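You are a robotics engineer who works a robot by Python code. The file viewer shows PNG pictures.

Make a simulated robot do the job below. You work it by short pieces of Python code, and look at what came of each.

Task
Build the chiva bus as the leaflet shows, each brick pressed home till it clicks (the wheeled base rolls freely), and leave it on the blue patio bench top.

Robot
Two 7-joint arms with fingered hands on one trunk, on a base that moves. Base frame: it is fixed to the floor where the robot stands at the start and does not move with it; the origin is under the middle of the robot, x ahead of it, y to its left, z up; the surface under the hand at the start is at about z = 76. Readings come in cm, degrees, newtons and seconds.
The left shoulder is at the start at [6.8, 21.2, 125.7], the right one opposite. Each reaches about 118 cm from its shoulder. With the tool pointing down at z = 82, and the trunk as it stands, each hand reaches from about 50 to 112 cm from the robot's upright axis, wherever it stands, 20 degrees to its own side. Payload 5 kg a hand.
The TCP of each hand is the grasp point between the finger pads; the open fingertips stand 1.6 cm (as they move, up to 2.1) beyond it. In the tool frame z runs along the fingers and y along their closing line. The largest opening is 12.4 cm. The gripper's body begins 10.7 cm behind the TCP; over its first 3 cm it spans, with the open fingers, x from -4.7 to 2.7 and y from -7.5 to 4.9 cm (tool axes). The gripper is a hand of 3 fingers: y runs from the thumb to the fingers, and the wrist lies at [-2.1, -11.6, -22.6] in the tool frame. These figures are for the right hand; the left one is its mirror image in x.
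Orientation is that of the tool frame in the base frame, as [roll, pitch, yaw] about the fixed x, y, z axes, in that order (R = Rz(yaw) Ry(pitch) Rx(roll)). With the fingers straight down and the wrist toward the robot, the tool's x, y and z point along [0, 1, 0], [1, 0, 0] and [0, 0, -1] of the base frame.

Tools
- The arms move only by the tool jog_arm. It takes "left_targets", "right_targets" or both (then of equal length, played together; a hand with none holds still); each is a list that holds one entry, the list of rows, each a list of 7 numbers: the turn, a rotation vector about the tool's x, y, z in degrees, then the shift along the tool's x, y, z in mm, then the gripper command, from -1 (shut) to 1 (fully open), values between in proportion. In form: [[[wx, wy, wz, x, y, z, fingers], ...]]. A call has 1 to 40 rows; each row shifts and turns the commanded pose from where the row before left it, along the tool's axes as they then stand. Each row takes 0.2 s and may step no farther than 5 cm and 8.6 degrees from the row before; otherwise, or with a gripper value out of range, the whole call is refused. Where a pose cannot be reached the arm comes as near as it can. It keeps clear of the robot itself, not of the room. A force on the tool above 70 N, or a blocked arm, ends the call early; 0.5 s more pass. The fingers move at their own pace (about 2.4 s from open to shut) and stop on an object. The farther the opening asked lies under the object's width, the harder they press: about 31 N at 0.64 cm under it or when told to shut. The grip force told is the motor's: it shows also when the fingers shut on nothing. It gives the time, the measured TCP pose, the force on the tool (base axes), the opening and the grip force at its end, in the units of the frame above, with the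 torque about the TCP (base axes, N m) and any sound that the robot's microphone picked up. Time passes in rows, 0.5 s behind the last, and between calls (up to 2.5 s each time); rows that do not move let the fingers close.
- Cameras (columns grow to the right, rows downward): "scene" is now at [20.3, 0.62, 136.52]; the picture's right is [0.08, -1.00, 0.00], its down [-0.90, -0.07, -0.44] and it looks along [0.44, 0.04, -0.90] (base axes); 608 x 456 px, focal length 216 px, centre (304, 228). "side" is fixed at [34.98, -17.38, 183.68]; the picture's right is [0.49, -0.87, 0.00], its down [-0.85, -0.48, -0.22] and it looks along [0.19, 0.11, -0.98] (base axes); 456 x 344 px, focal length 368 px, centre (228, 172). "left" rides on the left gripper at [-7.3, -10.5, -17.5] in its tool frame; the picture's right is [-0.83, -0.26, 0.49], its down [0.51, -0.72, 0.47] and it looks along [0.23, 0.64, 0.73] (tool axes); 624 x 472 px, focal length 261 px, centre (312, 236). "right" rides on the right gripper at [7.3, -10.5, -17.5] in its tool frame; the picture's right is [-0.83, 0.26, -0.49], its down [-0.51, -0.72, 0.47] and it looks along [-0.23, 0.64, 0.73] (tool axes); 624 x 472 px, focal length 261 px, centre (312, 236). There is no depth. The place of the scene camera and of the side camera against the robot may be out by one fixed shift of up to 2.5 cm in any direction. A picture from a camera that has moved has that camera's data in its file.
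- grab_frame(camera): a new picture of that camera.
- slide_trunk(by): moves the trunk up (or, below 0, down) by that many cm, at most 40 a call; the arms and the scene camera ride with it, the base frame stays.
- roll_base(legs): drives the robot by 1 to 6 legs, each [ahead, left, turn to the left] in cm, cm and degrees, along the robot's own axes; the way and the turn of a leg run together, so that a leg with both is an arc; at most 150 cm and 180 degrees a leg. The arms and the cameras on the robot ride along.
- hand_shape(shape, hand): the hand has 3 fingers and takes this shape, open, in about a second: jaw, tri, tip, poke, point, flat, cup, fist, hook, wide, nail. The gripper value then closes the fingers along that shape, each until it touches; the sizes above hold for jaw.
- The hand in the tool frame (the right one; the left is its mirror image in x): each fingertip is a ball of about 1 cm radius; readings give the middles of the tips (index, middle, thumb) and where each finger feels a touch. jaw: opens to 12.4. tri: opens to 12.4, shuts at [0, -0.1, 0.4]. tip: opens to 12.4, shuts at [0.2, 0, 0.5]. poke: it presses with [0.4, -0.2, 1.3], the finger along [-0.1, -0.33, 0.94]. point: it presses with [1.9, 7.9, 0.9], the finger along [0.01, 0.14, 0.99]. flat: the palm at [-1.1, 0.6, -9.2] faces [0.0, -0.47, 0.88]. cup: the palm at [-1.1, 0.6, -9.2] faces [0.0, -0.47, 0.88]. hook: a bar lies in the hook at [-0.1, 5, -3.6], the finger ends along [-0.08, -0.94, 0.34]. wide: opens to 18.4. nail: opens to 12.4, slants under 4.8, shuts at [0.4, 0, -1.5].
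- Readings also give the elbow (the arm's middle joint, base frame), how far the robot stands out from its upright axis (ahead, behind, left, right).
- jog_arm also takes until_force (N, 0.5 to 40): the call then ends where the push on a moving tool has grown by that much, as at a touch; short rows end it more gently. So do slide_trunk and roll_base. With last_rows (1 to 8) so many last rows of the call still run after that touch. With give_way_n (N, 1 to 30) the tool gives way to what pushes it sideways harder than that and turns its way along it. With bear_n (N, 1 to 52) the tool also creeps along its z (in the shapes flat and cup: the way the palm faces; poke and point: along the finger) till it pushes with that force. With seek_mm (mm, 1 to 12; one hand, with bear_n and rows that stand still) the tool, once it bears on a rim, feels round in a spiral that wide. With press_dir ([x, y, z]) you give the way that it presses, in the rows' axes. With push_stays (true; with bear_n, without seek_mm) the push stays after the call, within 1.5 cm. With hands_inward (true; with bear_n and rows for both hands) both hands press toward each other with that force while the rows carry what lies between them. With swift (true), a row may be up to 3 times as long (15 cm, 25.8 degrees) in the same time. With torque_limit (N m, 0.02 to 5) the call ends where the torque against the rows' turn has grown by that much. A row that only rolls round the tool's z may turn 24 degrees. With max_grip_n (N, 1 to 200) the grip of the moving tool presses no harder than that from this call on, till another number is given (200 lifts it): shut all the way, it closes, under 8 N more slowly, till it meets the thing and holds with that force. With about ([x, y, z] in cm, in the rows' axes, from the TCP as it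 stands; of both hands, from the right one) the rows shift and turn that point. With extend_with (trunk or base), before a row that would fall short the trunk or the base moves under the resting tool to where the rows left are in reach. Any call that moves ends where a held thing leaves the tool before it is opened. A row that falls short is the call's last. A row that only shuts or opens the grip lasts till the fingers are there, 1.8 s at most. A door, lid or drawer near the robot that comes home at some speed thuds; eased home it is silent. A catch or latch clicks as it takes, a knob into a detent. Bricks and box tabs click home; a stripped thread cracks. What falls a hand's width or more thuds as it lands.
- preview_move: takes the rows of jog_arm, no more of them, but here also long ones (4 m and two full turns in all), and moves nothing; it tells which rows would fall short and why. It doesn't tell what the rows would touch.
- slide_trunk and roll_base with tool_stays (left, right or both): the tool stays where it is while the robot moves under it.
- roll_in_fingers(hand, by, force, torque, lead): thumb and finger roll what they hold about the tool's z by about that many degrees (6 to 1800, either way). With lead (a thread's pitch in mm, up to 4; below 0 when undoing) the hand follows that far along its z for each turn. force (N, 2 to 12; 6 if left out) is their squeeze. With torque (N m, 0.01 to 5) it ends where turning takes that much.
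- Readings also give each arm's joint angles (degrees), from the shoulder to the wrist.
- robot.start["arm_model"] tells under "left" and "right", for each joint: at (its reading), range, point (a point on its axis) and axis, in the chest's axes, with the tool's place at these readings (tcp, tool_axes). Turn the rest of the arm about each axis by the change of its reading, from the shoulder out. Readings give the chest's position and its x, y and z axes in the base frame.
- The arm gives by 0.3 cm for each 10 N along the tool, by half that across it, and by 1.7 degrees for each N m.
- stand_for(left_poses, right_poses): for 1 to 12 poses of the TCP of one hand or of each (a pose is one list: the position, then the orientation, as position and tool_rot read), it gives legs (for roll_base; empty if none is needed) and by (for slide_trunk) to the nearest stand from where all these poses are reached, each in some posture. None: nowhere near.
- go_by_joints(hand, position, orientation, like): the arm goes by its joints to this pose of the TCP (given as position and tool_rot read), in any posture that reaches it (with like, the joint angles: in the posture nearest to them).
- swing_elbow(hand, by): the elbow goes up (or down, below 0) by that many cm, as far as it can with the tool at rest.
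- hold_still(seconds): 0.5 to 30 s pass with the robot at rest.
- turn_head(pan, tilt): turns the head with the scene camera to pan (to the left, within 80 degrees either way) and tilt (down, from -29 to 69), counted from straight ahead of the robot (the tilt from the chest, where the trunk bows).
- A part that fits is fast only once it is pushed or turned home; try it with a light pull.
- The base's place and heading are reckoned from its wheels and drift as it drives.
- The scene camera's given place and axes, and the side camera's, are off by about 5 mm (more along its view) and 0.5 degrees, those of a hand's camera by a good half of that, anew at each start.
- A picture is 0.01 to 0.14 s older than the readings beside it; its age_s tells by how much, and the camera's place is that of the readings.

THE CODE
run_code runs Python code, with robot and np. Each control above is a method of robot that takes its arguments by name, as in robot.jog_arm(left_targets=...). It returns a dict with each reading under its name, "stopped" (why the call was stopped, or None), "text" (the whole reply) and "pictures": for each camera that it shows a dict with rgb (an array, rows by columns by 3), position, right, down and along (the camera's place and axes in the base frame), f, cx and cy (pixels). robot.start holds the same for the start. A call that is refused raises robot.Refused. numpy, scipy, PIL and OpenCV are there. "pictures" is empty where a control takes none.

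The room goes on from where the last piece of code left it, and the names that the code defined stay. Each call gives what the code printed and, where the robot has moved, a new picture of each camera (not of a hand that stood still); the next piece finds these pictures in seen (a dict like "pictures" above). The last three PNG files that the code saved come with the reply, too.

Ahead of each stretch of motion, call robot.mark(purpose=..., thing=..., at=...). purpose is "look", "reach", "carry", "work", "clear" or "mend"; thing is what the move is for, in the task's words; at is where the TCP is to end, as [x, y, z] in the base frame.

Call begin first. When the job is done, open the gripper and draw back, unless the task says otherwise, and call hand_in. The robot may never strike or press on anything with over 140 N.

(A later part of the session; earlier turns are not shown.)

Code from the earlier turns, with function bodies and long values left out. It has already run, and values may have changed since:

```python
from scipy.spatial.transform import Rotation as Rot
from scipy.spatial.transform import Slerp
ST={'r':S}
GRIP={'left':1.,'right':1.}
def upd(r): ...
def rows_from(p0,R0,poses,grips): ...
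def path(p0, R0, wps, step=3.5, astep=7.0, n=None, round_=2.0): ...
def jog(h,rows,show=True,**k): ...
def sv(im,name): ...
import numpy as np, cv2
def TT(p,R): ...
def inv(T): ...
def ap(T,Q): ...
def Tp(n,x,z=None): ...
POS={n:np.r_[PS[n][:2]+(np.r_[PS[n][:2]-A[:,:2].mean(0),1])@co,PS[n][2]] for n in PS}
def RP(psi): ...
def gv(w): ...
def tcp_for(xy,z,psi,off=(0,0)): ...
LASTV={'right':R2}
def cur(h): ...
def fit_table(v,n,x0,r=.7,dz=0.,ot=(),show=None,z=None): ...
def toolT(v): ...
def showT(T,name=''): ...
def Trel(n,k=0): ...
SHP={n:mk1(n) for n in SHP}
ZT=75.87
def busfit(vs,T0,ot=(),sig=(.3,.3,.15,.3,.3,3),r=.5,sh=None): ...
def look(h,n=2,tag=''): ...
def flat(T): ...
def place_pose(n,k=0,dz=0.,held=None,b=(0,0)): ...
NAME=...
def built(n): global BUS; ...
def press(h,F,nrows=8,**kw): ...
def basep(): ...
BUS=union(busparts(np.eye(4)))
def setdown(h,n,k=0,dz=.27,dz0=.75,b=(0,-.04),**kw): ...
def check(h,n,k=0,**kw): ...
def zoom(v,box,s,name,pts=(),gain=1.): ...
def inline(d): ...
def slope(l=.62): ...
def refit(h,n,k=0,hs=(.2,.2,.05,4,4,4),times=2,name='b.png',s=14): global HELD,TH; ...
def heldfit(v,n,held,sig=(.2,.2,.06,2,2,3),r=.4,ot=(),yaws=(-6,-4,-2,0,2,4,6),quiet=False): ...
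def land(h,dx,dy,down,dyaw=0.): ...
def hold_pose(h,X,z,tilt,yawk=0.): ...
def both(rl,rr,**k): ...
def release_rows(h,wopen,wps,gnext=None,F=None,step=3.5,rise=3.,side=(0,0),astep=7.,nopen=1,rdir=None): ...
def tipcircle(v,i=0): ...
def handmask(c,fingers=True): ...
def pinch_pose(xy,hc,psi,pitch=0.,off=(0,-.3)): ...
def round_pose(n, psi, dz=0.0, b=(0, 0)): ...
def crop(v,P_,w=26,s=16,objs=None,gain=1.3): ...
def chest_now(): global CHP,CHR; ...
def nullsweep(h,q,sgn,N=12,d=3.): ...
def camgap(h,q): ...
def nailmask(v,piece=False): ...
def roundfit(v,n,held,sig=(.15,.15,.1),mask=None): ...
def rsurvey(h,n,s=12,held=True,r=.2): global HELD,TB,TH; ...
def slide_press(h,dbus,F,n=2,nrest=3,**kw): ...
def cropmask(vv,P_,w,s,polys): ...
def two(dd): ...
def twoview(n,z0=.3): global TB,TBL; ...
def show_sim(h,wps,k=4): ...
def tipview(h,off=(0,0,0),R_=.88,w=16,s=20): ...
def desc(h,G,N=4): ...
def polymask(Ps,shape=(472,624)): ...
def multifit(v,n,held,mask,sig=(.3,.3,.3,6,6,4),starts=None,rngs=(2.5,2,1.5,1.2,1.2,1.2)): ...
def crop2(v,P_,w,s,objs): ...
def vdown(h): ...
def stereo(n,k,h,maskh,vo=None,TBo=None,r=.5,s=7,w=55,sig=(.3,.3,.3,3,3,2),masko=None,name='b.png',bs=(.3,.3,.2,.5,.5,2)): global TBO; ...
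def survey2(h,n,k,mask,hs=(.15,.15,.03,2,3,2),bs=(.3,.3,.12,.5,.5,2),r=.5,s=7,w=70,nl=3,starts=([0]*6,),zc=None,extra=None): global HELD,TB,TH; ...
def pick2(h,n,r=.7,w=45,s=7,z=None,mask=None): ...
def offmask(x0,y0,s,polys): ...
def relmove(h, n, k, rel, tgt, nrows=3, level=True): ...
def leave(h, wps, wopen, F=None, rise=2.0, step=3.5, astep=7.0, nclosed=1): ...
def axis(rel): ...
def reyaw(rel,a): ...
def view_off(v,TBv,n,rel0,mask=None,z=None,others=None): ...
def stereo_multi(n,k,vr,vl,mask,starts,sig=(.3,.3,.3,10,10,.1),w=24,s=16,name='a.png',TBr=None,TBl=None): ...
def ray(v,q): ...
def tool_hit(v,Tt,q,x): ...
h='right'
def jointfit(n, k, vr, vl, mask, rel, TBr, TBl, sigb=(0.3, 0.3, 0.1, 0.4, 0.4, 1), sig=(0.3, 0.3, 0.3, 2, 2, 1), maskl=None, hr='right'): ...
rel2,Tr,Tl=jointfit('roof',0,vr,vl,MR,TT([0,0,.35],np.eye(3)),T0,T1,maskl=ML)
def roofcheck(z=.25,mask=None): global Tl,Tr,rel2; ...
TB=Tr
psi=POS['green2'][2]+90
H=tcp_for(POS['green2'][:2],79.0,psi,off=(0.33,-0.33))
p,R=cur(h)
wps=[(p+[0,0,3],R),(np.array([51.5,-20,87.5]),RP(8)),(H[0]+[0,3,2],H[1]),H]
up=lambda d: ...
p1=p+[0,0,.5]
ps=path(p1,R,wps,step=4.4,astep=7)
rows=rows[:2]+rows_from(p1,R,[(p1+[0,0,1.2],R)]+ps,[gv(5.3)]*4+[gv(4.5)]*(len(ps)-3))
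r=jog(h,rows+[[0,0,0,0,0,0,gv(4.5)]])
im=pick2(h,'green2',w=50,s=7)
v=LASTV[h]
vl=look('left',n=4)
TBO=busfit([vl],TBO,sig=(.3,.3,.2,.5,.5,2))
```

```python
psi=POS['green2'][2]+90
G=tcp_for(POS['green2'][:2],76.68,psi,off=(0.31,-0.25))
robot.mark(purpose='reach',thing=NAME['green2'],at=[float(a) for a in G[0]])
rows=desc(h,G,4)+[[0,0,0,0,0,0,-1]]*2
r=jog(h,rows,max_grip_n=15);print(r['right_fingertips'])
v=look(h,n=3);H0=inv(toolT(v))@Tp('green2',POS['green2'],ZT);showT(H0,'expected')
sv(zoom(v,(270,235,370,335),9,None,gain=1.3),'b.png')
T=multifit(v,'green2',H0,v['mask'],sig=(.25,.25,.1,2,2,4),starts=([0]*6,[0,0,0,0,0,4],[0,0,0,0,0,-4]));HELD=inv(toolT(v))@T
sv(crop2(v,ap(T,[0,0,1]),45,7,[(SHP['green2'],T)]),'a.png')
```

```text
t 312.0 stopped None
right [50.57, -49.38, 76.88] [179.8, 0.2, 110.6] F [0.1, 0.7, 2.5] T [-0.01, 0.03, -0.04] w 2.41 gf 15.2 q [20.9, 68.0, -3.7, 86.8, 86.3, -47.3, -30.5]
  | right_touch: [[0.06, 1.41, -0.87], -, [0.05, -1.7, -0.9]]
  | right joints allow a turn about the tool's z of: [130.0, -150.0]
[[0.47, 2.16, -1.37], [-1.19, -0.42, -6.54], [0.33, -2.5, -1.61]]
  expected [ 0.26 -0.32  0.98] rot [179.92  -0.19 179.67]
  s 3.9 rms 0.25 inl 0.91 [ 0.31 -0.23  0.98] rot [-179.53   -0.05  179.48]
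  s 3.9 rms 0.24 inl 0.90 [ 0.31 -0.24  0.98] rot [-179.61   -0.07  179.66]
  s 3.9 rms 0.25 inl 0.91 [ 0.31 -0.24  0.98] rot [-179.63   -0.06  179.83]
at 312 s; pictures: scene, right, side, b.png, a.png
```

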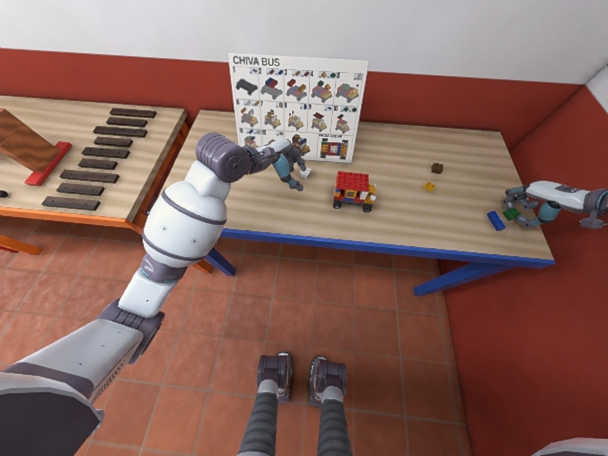

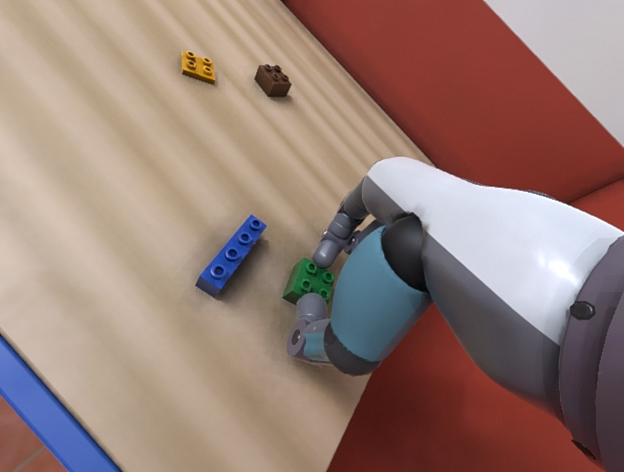

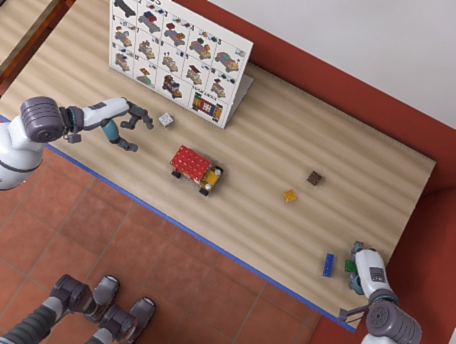

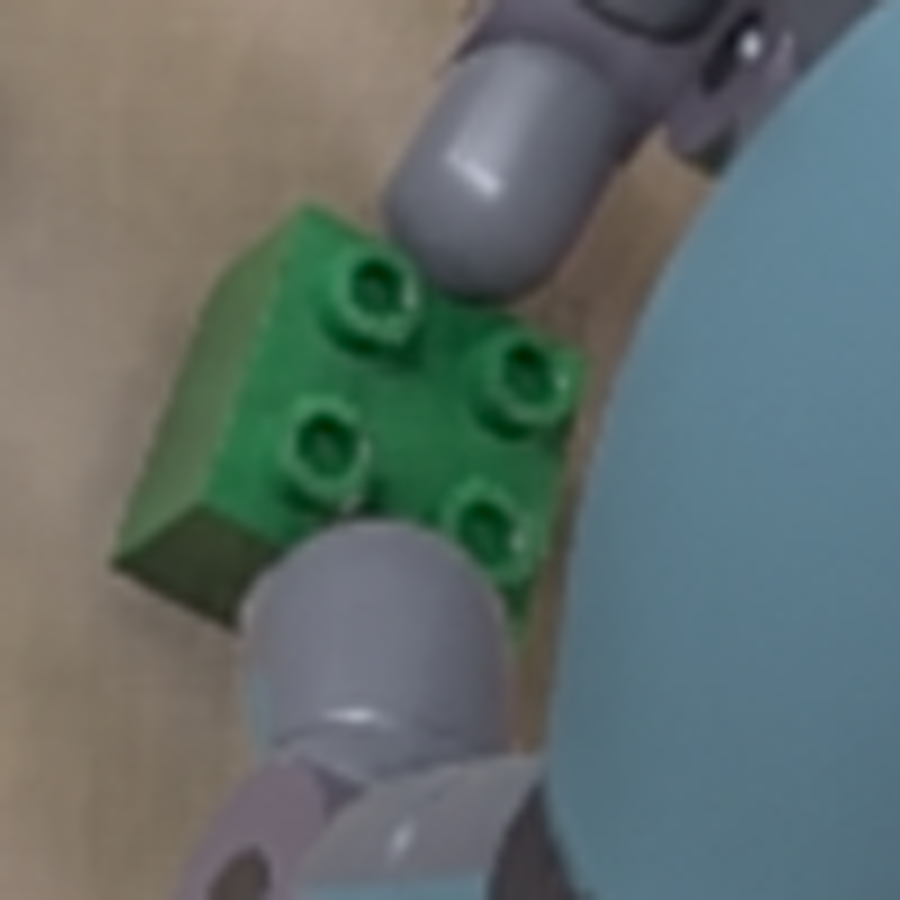

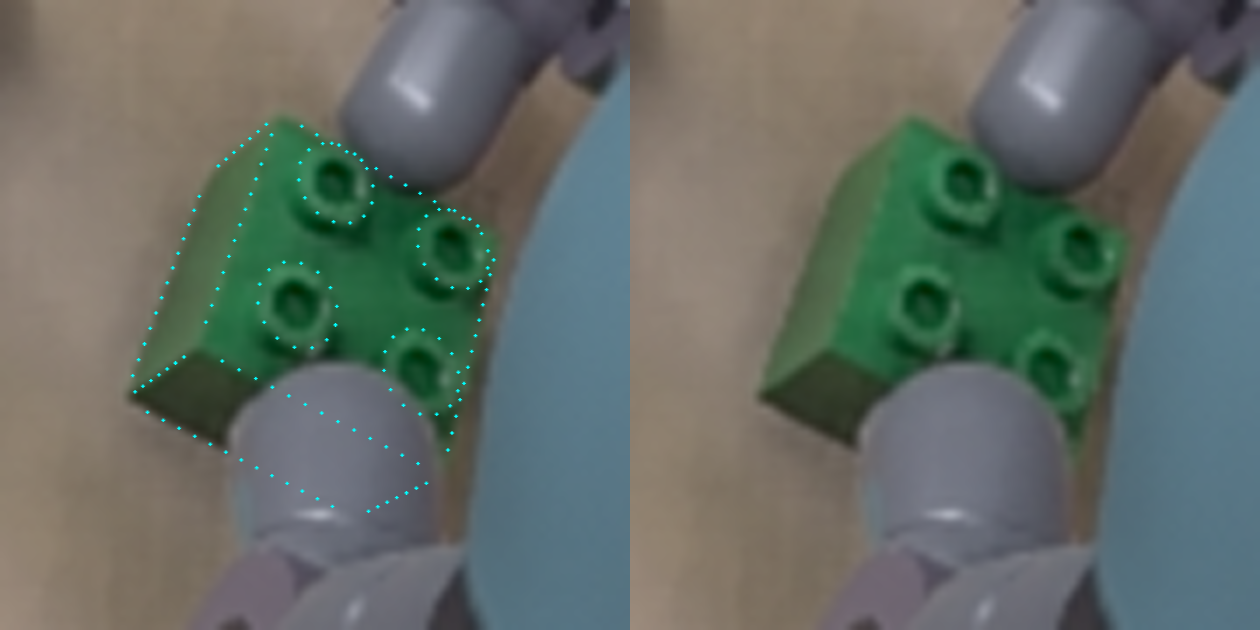

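```python
MG=np.maximum(handmask(v,False),offmask(270,235,9,[[(375,215),(400,140),(450,60),(470,0),(900,0),(900,900),(160,900),(190,820),(250,760),(232,690),(232,610),(270,550),(330,515),(400,508),(460,535),(505,590),(525,660),(530,740),(545,700),(550,560),(580,440),(600,330),(610,200),(570,265),(520,305),(460,308),(400,270)]]))
TB=flat(TB);TB[2,3]=79.04
G=place_pose('green2',0,dz=0.95);print(G[0])
p,R=cur(h);sl=Slerp([0,1],Rot.from_matrix([R,G[1]]))
wps=[(p+[0,0,3.2],R),(np.array([51.5,-36,85]),sl(.2).as_matrix()),(np.array([53,-10,89.3]),sl(.75).as_matrix()),(G[0]+[-.1,-2.5,1.3],G[1]),G]
ps=[(p+[0,0,.5],R)]+path(p+[0,0,.5],R,wps,step=4.0,astep=6)
rows=rows_from(p,R,ps,[-1]*len(ps));print(len(rows));print(robot.preview_move(right_targets=[rows])['text'])
robot.mark(purpose='carry',thing=NAME['green2'],at=[float(a) for a in G[0]])
r=jog(h,rows)
def settle(t=1.2):
    r=upd(robot.hold_still(seconds=t));print('settled',r['right_position'],r['right_tool_rot'],r['left_position']);return r
settle()
o=survey2(h,'green2',0,MG,hs=(.2,.2,.25,3,3,2),w=70,s=7)
rel=stereo('green2',0,h,MG,TBo=TBO,sig=(.3,.3,.3,2,2,2),w=55,s=7)
```

```text
[54.11  6.66 87.28]
18
every row is in reach
right fingertips at the last pose, as now bent (base frame): [[56.1, 7.0, 88.3], [53.5, 5.4, 93.5], [51.5, 7.0, 88.5]]
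t 316.1 stopped None
right [54.07, 6.43, 86.94] [-179.6, 0.2, 87.1] F [-0.4, 0.6, 0.3] T [0.04, 0.0, -0.02] w 2.31 gf 15.4 q [55.7, 27.7, -40.4, 120.9, 15.0, -98.5, 49.5]
  | right_touch: [[-0.04, 1.41, -0.64], -, [-0.05, -1.69, -0.77]]
  | right joints allow a turn about the tool's z of: [30.0, -240.0]
settled [54.07, 6.41, 86.92] [-179.6, 0.2, 87.1] [52.06, 19.43, 85.94]
  s 4.5 rms 0.24 inl 0.93 [ 0.28 -0.28  1.04] rot [-178.42    1.1   179.15]
  fit6 d [ 0.    0.02  0.01  0.11  0.25 -0.02] 0.28 0.74 1136 sd [0.01 0.02 0.04 0.12 0.1  0.07]
  bus [51.97  2.27 79.05] rot [ -0.26   0.1  -92.75]
  piece vs seat (piece axes) [ 0.19 -0.02  0.48] rot [ 1.42 -1.42  0.92]
  offset [ 0.19 -0.02  0.48] yaw 0.92
  fit6 d [ 0.03  0.   -0.01  0.04  0.01 -0.03] 0.3 0.67 1524 sd [0.01 0.03 0.03 0.12 0.1  0.08]
  bus in other view [52.    2.48 79.28] rot [ -0.22   0.06 -92.75]
  stereo [ 0.01 -0.01  0.   -0.18 -0.16 -0.04] 0.26 0.81 [0.03 0.04 0.04 0.69 0.62 0.5 ]
  vs seat (piece axes) [ 0.19 -0.04  0.48] rot [ 1.24 -1.58  0.88]
  bus axes offset [ 0.19 -0.04  0.48]
at 318 s; pictures: scene, right, side, a.png, b.png
```

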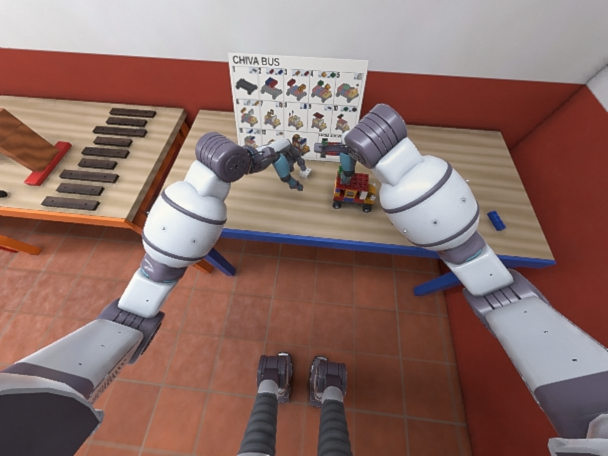

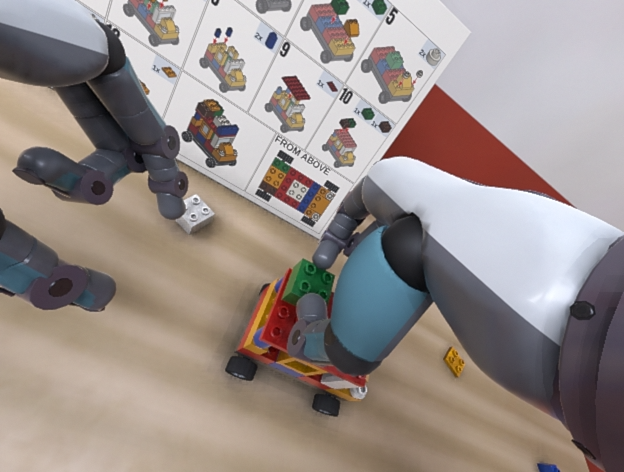

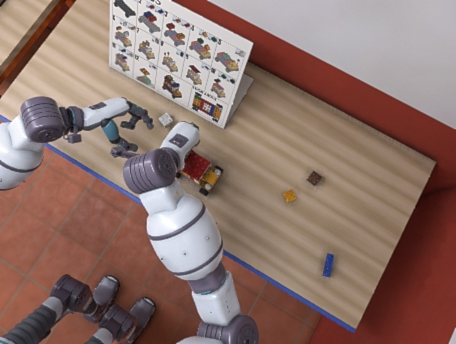

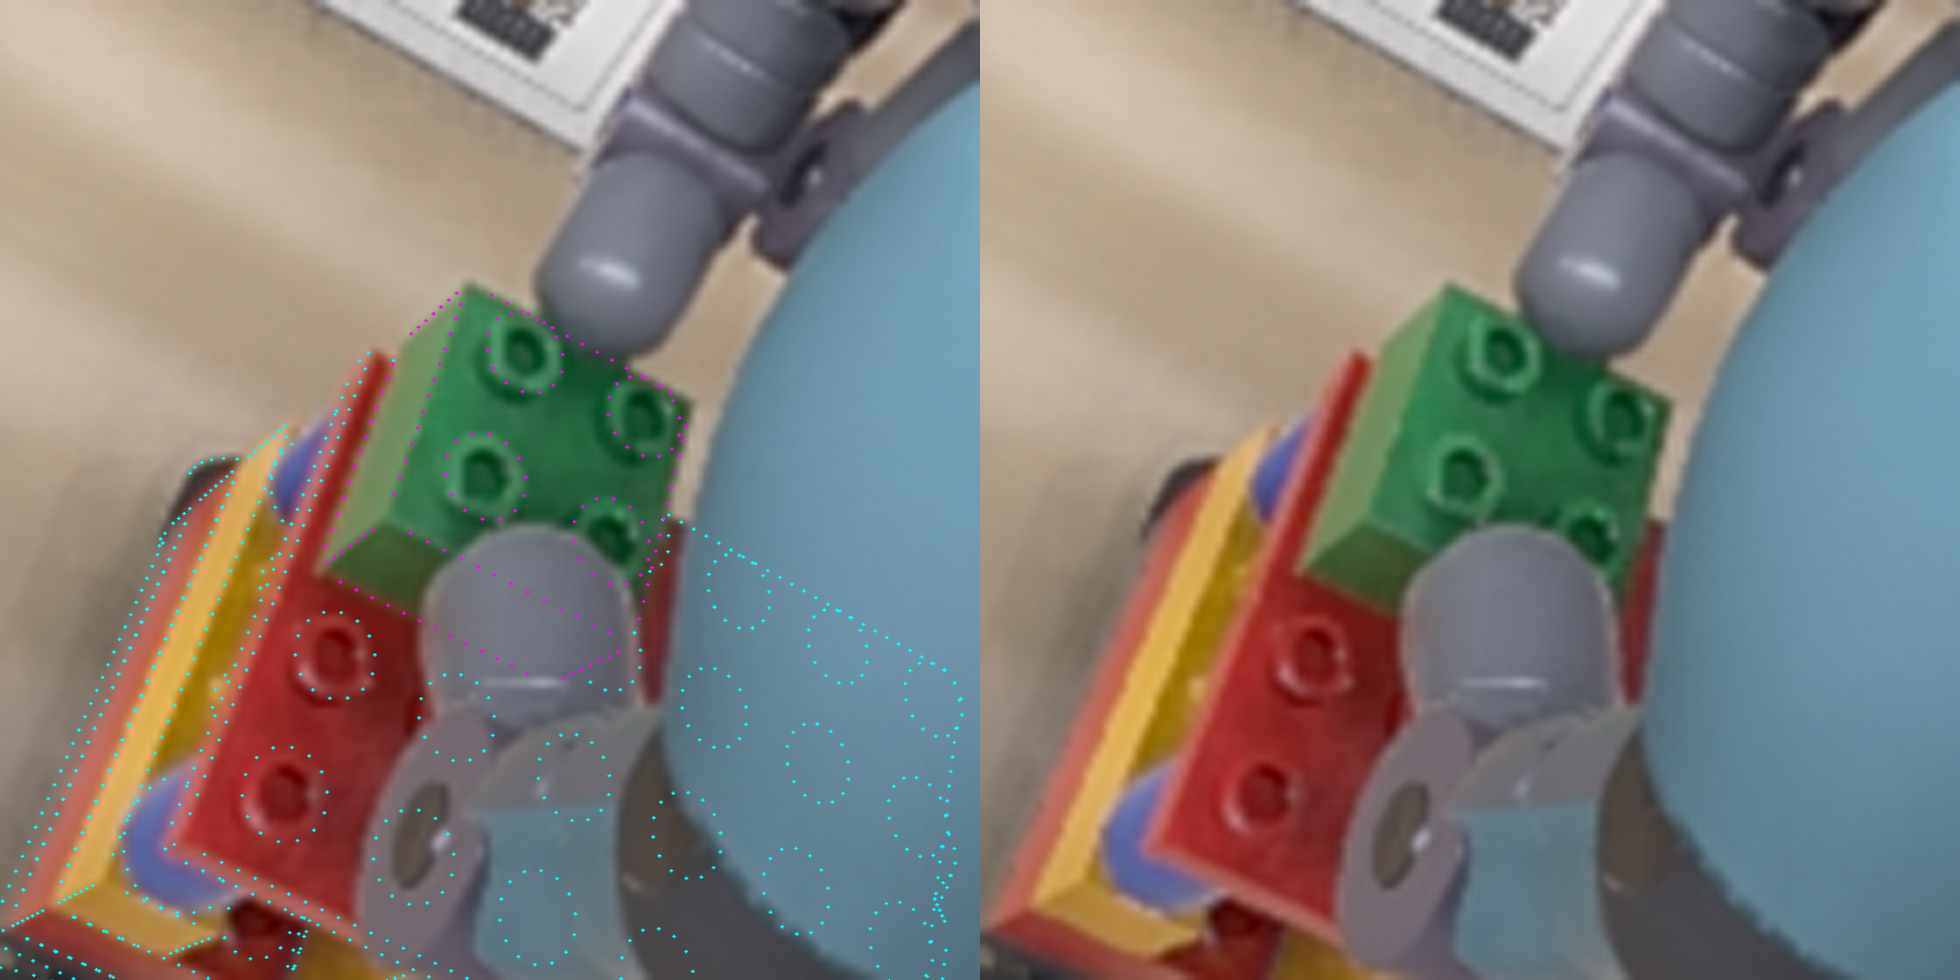

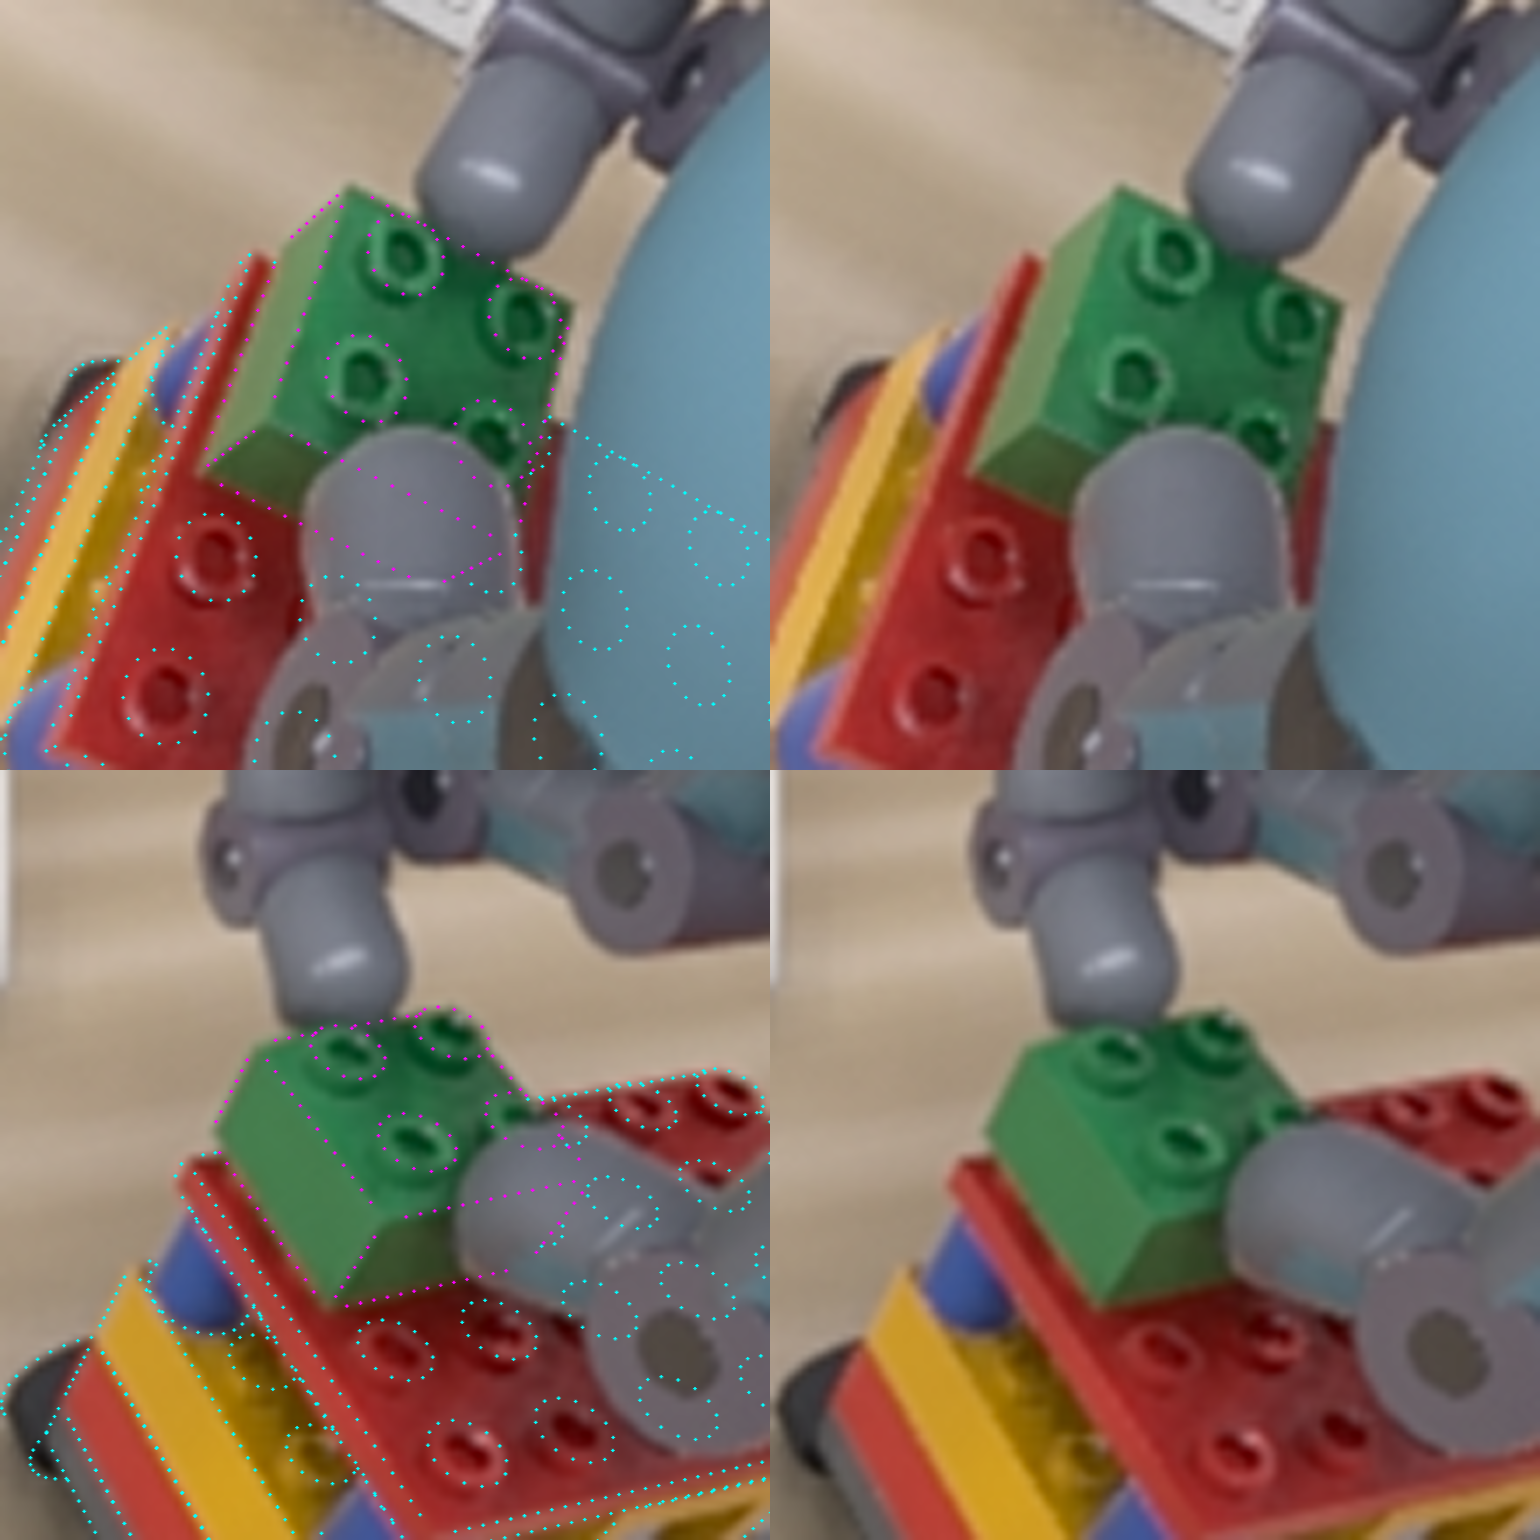

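```python
def fixland(h,n,k,rel,zup,zend,lat=(0,0)):
    p,R=cur(h);S=TB@Trel(n,k);Tn=S@rel
    def pose(z):
        Gm=TB@TT([lat[0],lat[1],z],np.eye(3))@Trel(n,k)@inv(Tn)@TT(p,R);return Gm[:3,3],Gm[:3,:3]
    a=pose(zup);sl=Slerp([0,1],Rot.from_matrix([R,a[1]]))
    ps=[((p+a[0])/2+[0,0,max(0,(a[0][2]-p[2])/2)],sl(.5).as_matrix()),a,pose((zup+zend)/2+.03),pose(zend)]
    return rows_from(p,R,ps,[GRIP[h]]*4)
rows=fixland(h,'green2',0,rel,.56,.3);print(np.round(rows,2))
robot.mark(purpose='carry',thing=NAME['green2'],at=[54.1,6.62,86.75])
r=jog(h,rows)
o=survey2(h,'green2',0,MG,hs=(.15,.15,.15,2,2,2),w=70,s=7)
rel=stereo('green2',0,h,MG,TBo=TBO,sig=(.3,.3,.3,2,2,2),w=45,s=8)
```

```text
[[ 0.63  0.79  0.44  0.8   0.27 -0.66 -1.  ]
 [ 0.63  0.79  0.44  0.8   0.27  0.   -1.  ]
 [ 0.    0.    0.   -0.02  0.02  1.   -1.  ]
 [ 0.    0.    0.   -0.03  0.04  1.6  -1.  ]]
t 318.5 stopped None
right [54.12, 6.61, 86.89] [-178.2, -1.5, 86.1] F [1.0, 0.0, 2.1] T [0.01, 0.01, -0.01] w 2.31 gf 14.9 q [55.3, 27.2, -39.1, 120.5, 16.4, -98.6, 50.3]
  | right_touch: [[-0.02, 1.38, -0.72], -, [-0.04, -1.65, -0.78]]
  | right joints allow a turn about the tool's z of: [30.0, -240.0]
  s 4.5 rms 0.22 inl 0.94 [ 0.28 -0.27  1.03] rot [-178.2     1.23  179.23]
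  fit6 d [-0.05  0.01  0.09  0.12  0.31 -0.03] 0.29 0.73 1126 sd [0.01 0.02 0.04 0.12 0.11 0.07]
  bus [51.97  2.35 79.14] rot [ -0.32   0.1  -92.79]
  piece vs seat (piece axes) [0.11 0.   0.42] rot [ 0.42  0.18 -0.17]
  offset [0.11 0.   0.42] yaw -0.17
  fit6 d [ 0.03 -0.04 -0.    0.02 -0.02  0.02] 0.3 0.69 1513 sd [0.01 0.03 0.03 0.12 0.1  0.08]
  bus in other view [52.01  2.58 79.28] rot [ -0.21   0.09 -92.72]
  stereo [-0.   -0.01  0.   -0.27  0.01  0.  ] 0.26 0.79 [0.03 0.04 0.03 0.69 0.6  0.49]
  vs seat (piece axes) [ 0.11 -0.01  0.42] rot [ 0.15  0.19 -0.16]
  bus axes offset [ 0.11 -0.01  0.42]
at 319 s; pictures: scene, side, a.png, b.png
```

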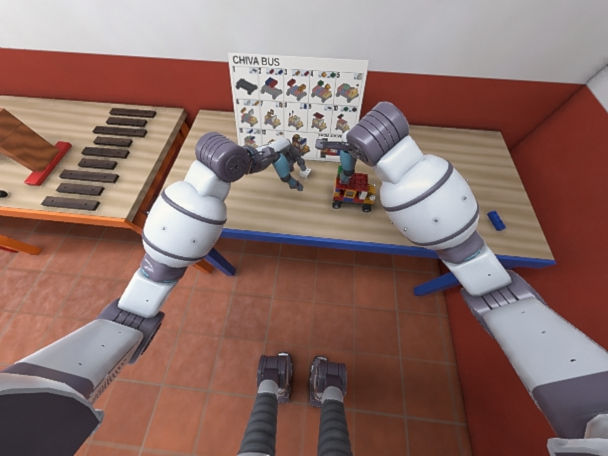

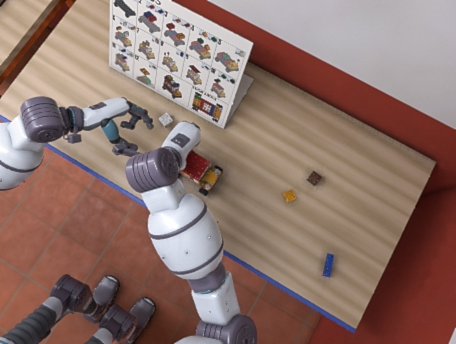

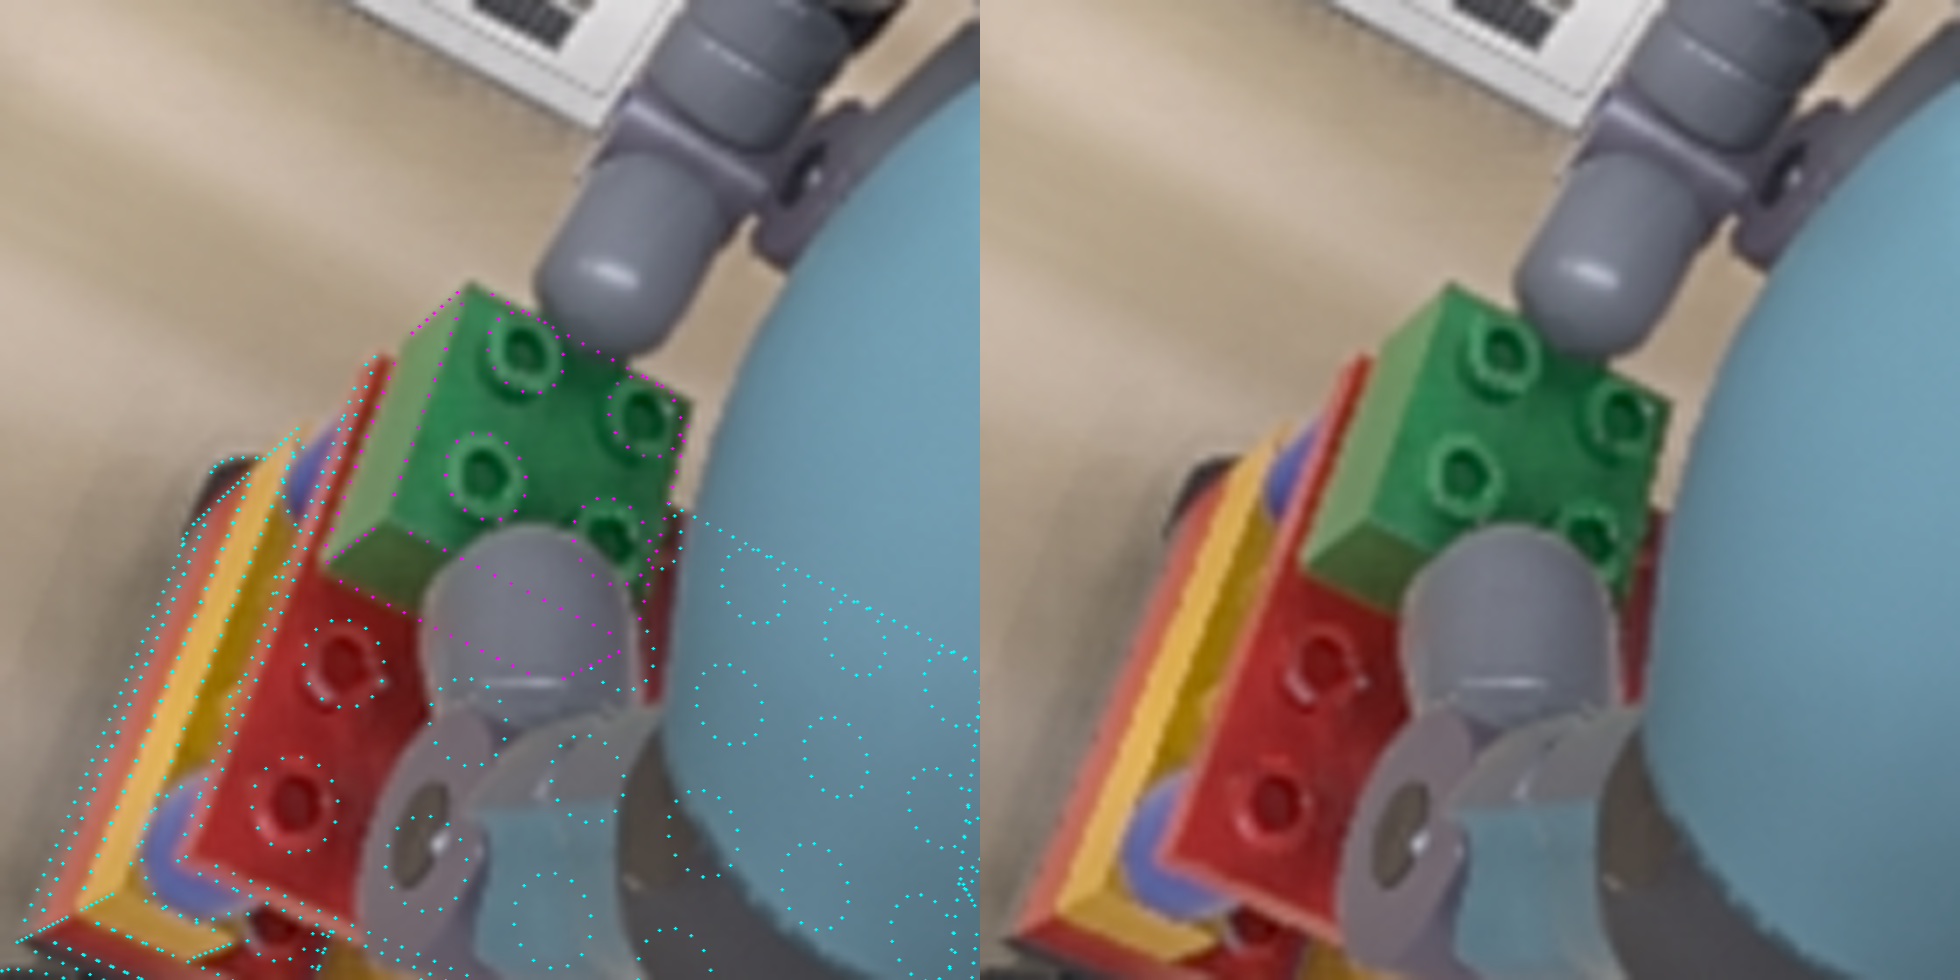

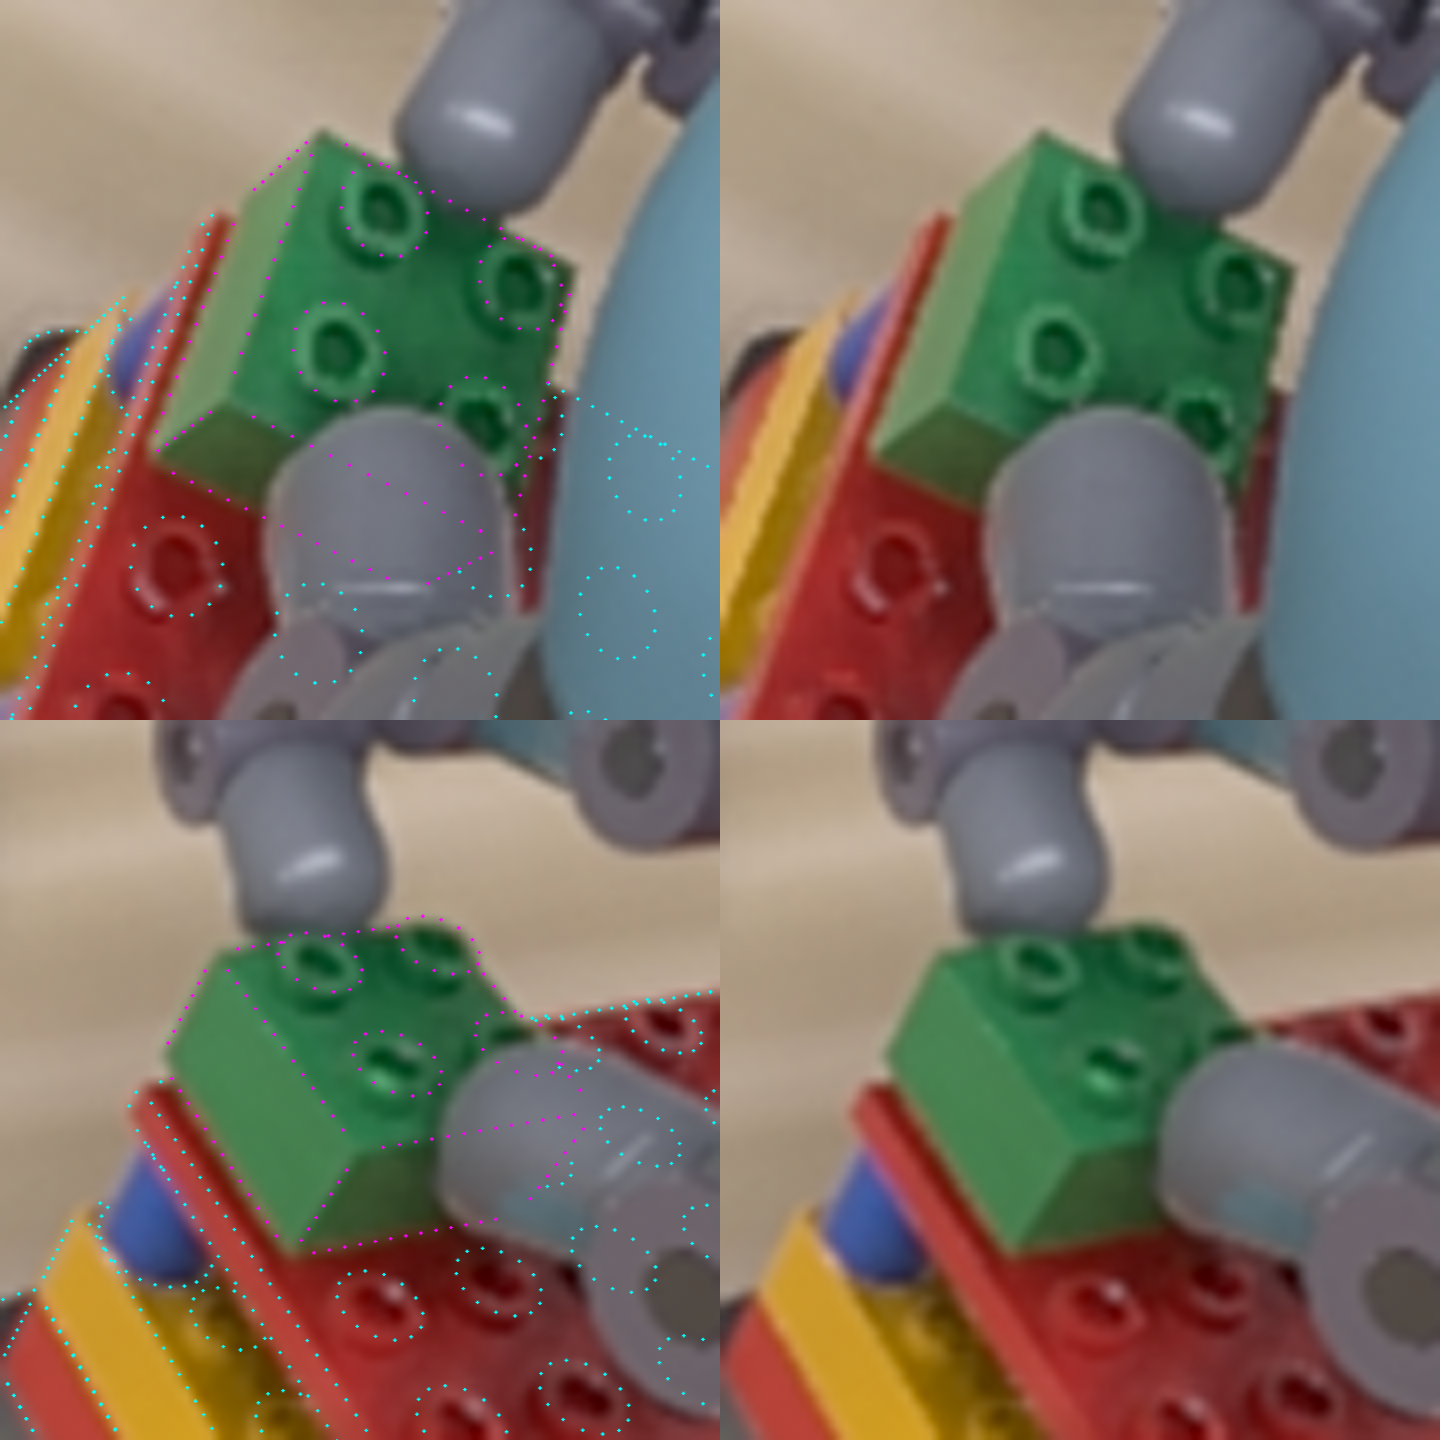

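```python
def hop(h,dx,dy,up=.32,down=.34):
    p,R=cur(h);e=flat(TB)[:3,:3]@[dx,dy,0];z=np.array([0,0,1.])
    ps=[(p+z*up,R),(p+z*up+e,R),(p+z*up+e,R),(p+z*(up-down*.55)+e,R),(p+z*(up-down)+e,R)]
    return jog(h,rows_from(p,R,ps,[GRIP[h]]*5))
robot.mark(purpose='mend',thing=NAME['green2'],at=[54.12,6.72,86.8])
r=hop(h,-.11,.01)
o=survey2(h,'green2',0,MG,hs=(.15,.15,.15,2,2,2),w=70,s=7)
rel=stereo('green2',0,h,MG,TBo=TBO,sig=(.3,.3,.3,2,2,2),w=45,s=8)
```

```text
t 320.0 stopped None
right [54.02, 6.91, 86.85] [-178.3, -1.5, 86.1] F [0.1, -0.1, 2.4] T [0.03, 0.04, -0.02] w 2.3 gf 15.4 q [55.3, 27.0, -39.2, 120.4, 16.2, -98.6, 50.3]
  | right_touch: [[0.05, 1.44, -0.67], -, [-0.05, -1.66, -0.77]]
  | right joints allow a turn about the tool's z of: [30.0, -240.0]
  s 4.3 rms 0.22 inl 0.95 [ 0.21 -0.25  1.05] rot [-178.57    2.89  178.91]
  fit6 d [ 0.02  0.03 -0.04  0.21  0.28  0.13] 0.29 0.72 1127 sd [0.01 0.02 0.04 0.12 0.11 0.07]
  bus [51.98  2.43 79.1 ] rot [ -0.29   0.2  -92.66]
  piece vs seat (piece axes) [0.04 0.02 0.31] rot [ 0.07 -1.51  0.05]
  offset [0.04 0.02 0.31] yaw 0.05
  fit6 d [ 0.02  0.03  0.01 -0.    0.04  0.13] 0.3 0.68 1526 sd [0.01 0.03 0.03 0.12 0.1  0.08]
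  bus in other view [52.01  2.59 79.29] rot [ -0.24   0.09 -92.6 ]
  stereo [-0.01 -0.03  0.04 -0.32 -0.16 -0.05] 0.26 0.8 [0.03 0.04 0.04 0.7  0.6  0.5 ]
  vs seat (piece axes) [ 0.04 -0.02  0.34] rot [-0.25 -1.67  0.01]
  bus axes offset [ 0.04 -0.02  0.34]
at 320 s; pictures: scene, side, a.png, b.png
```

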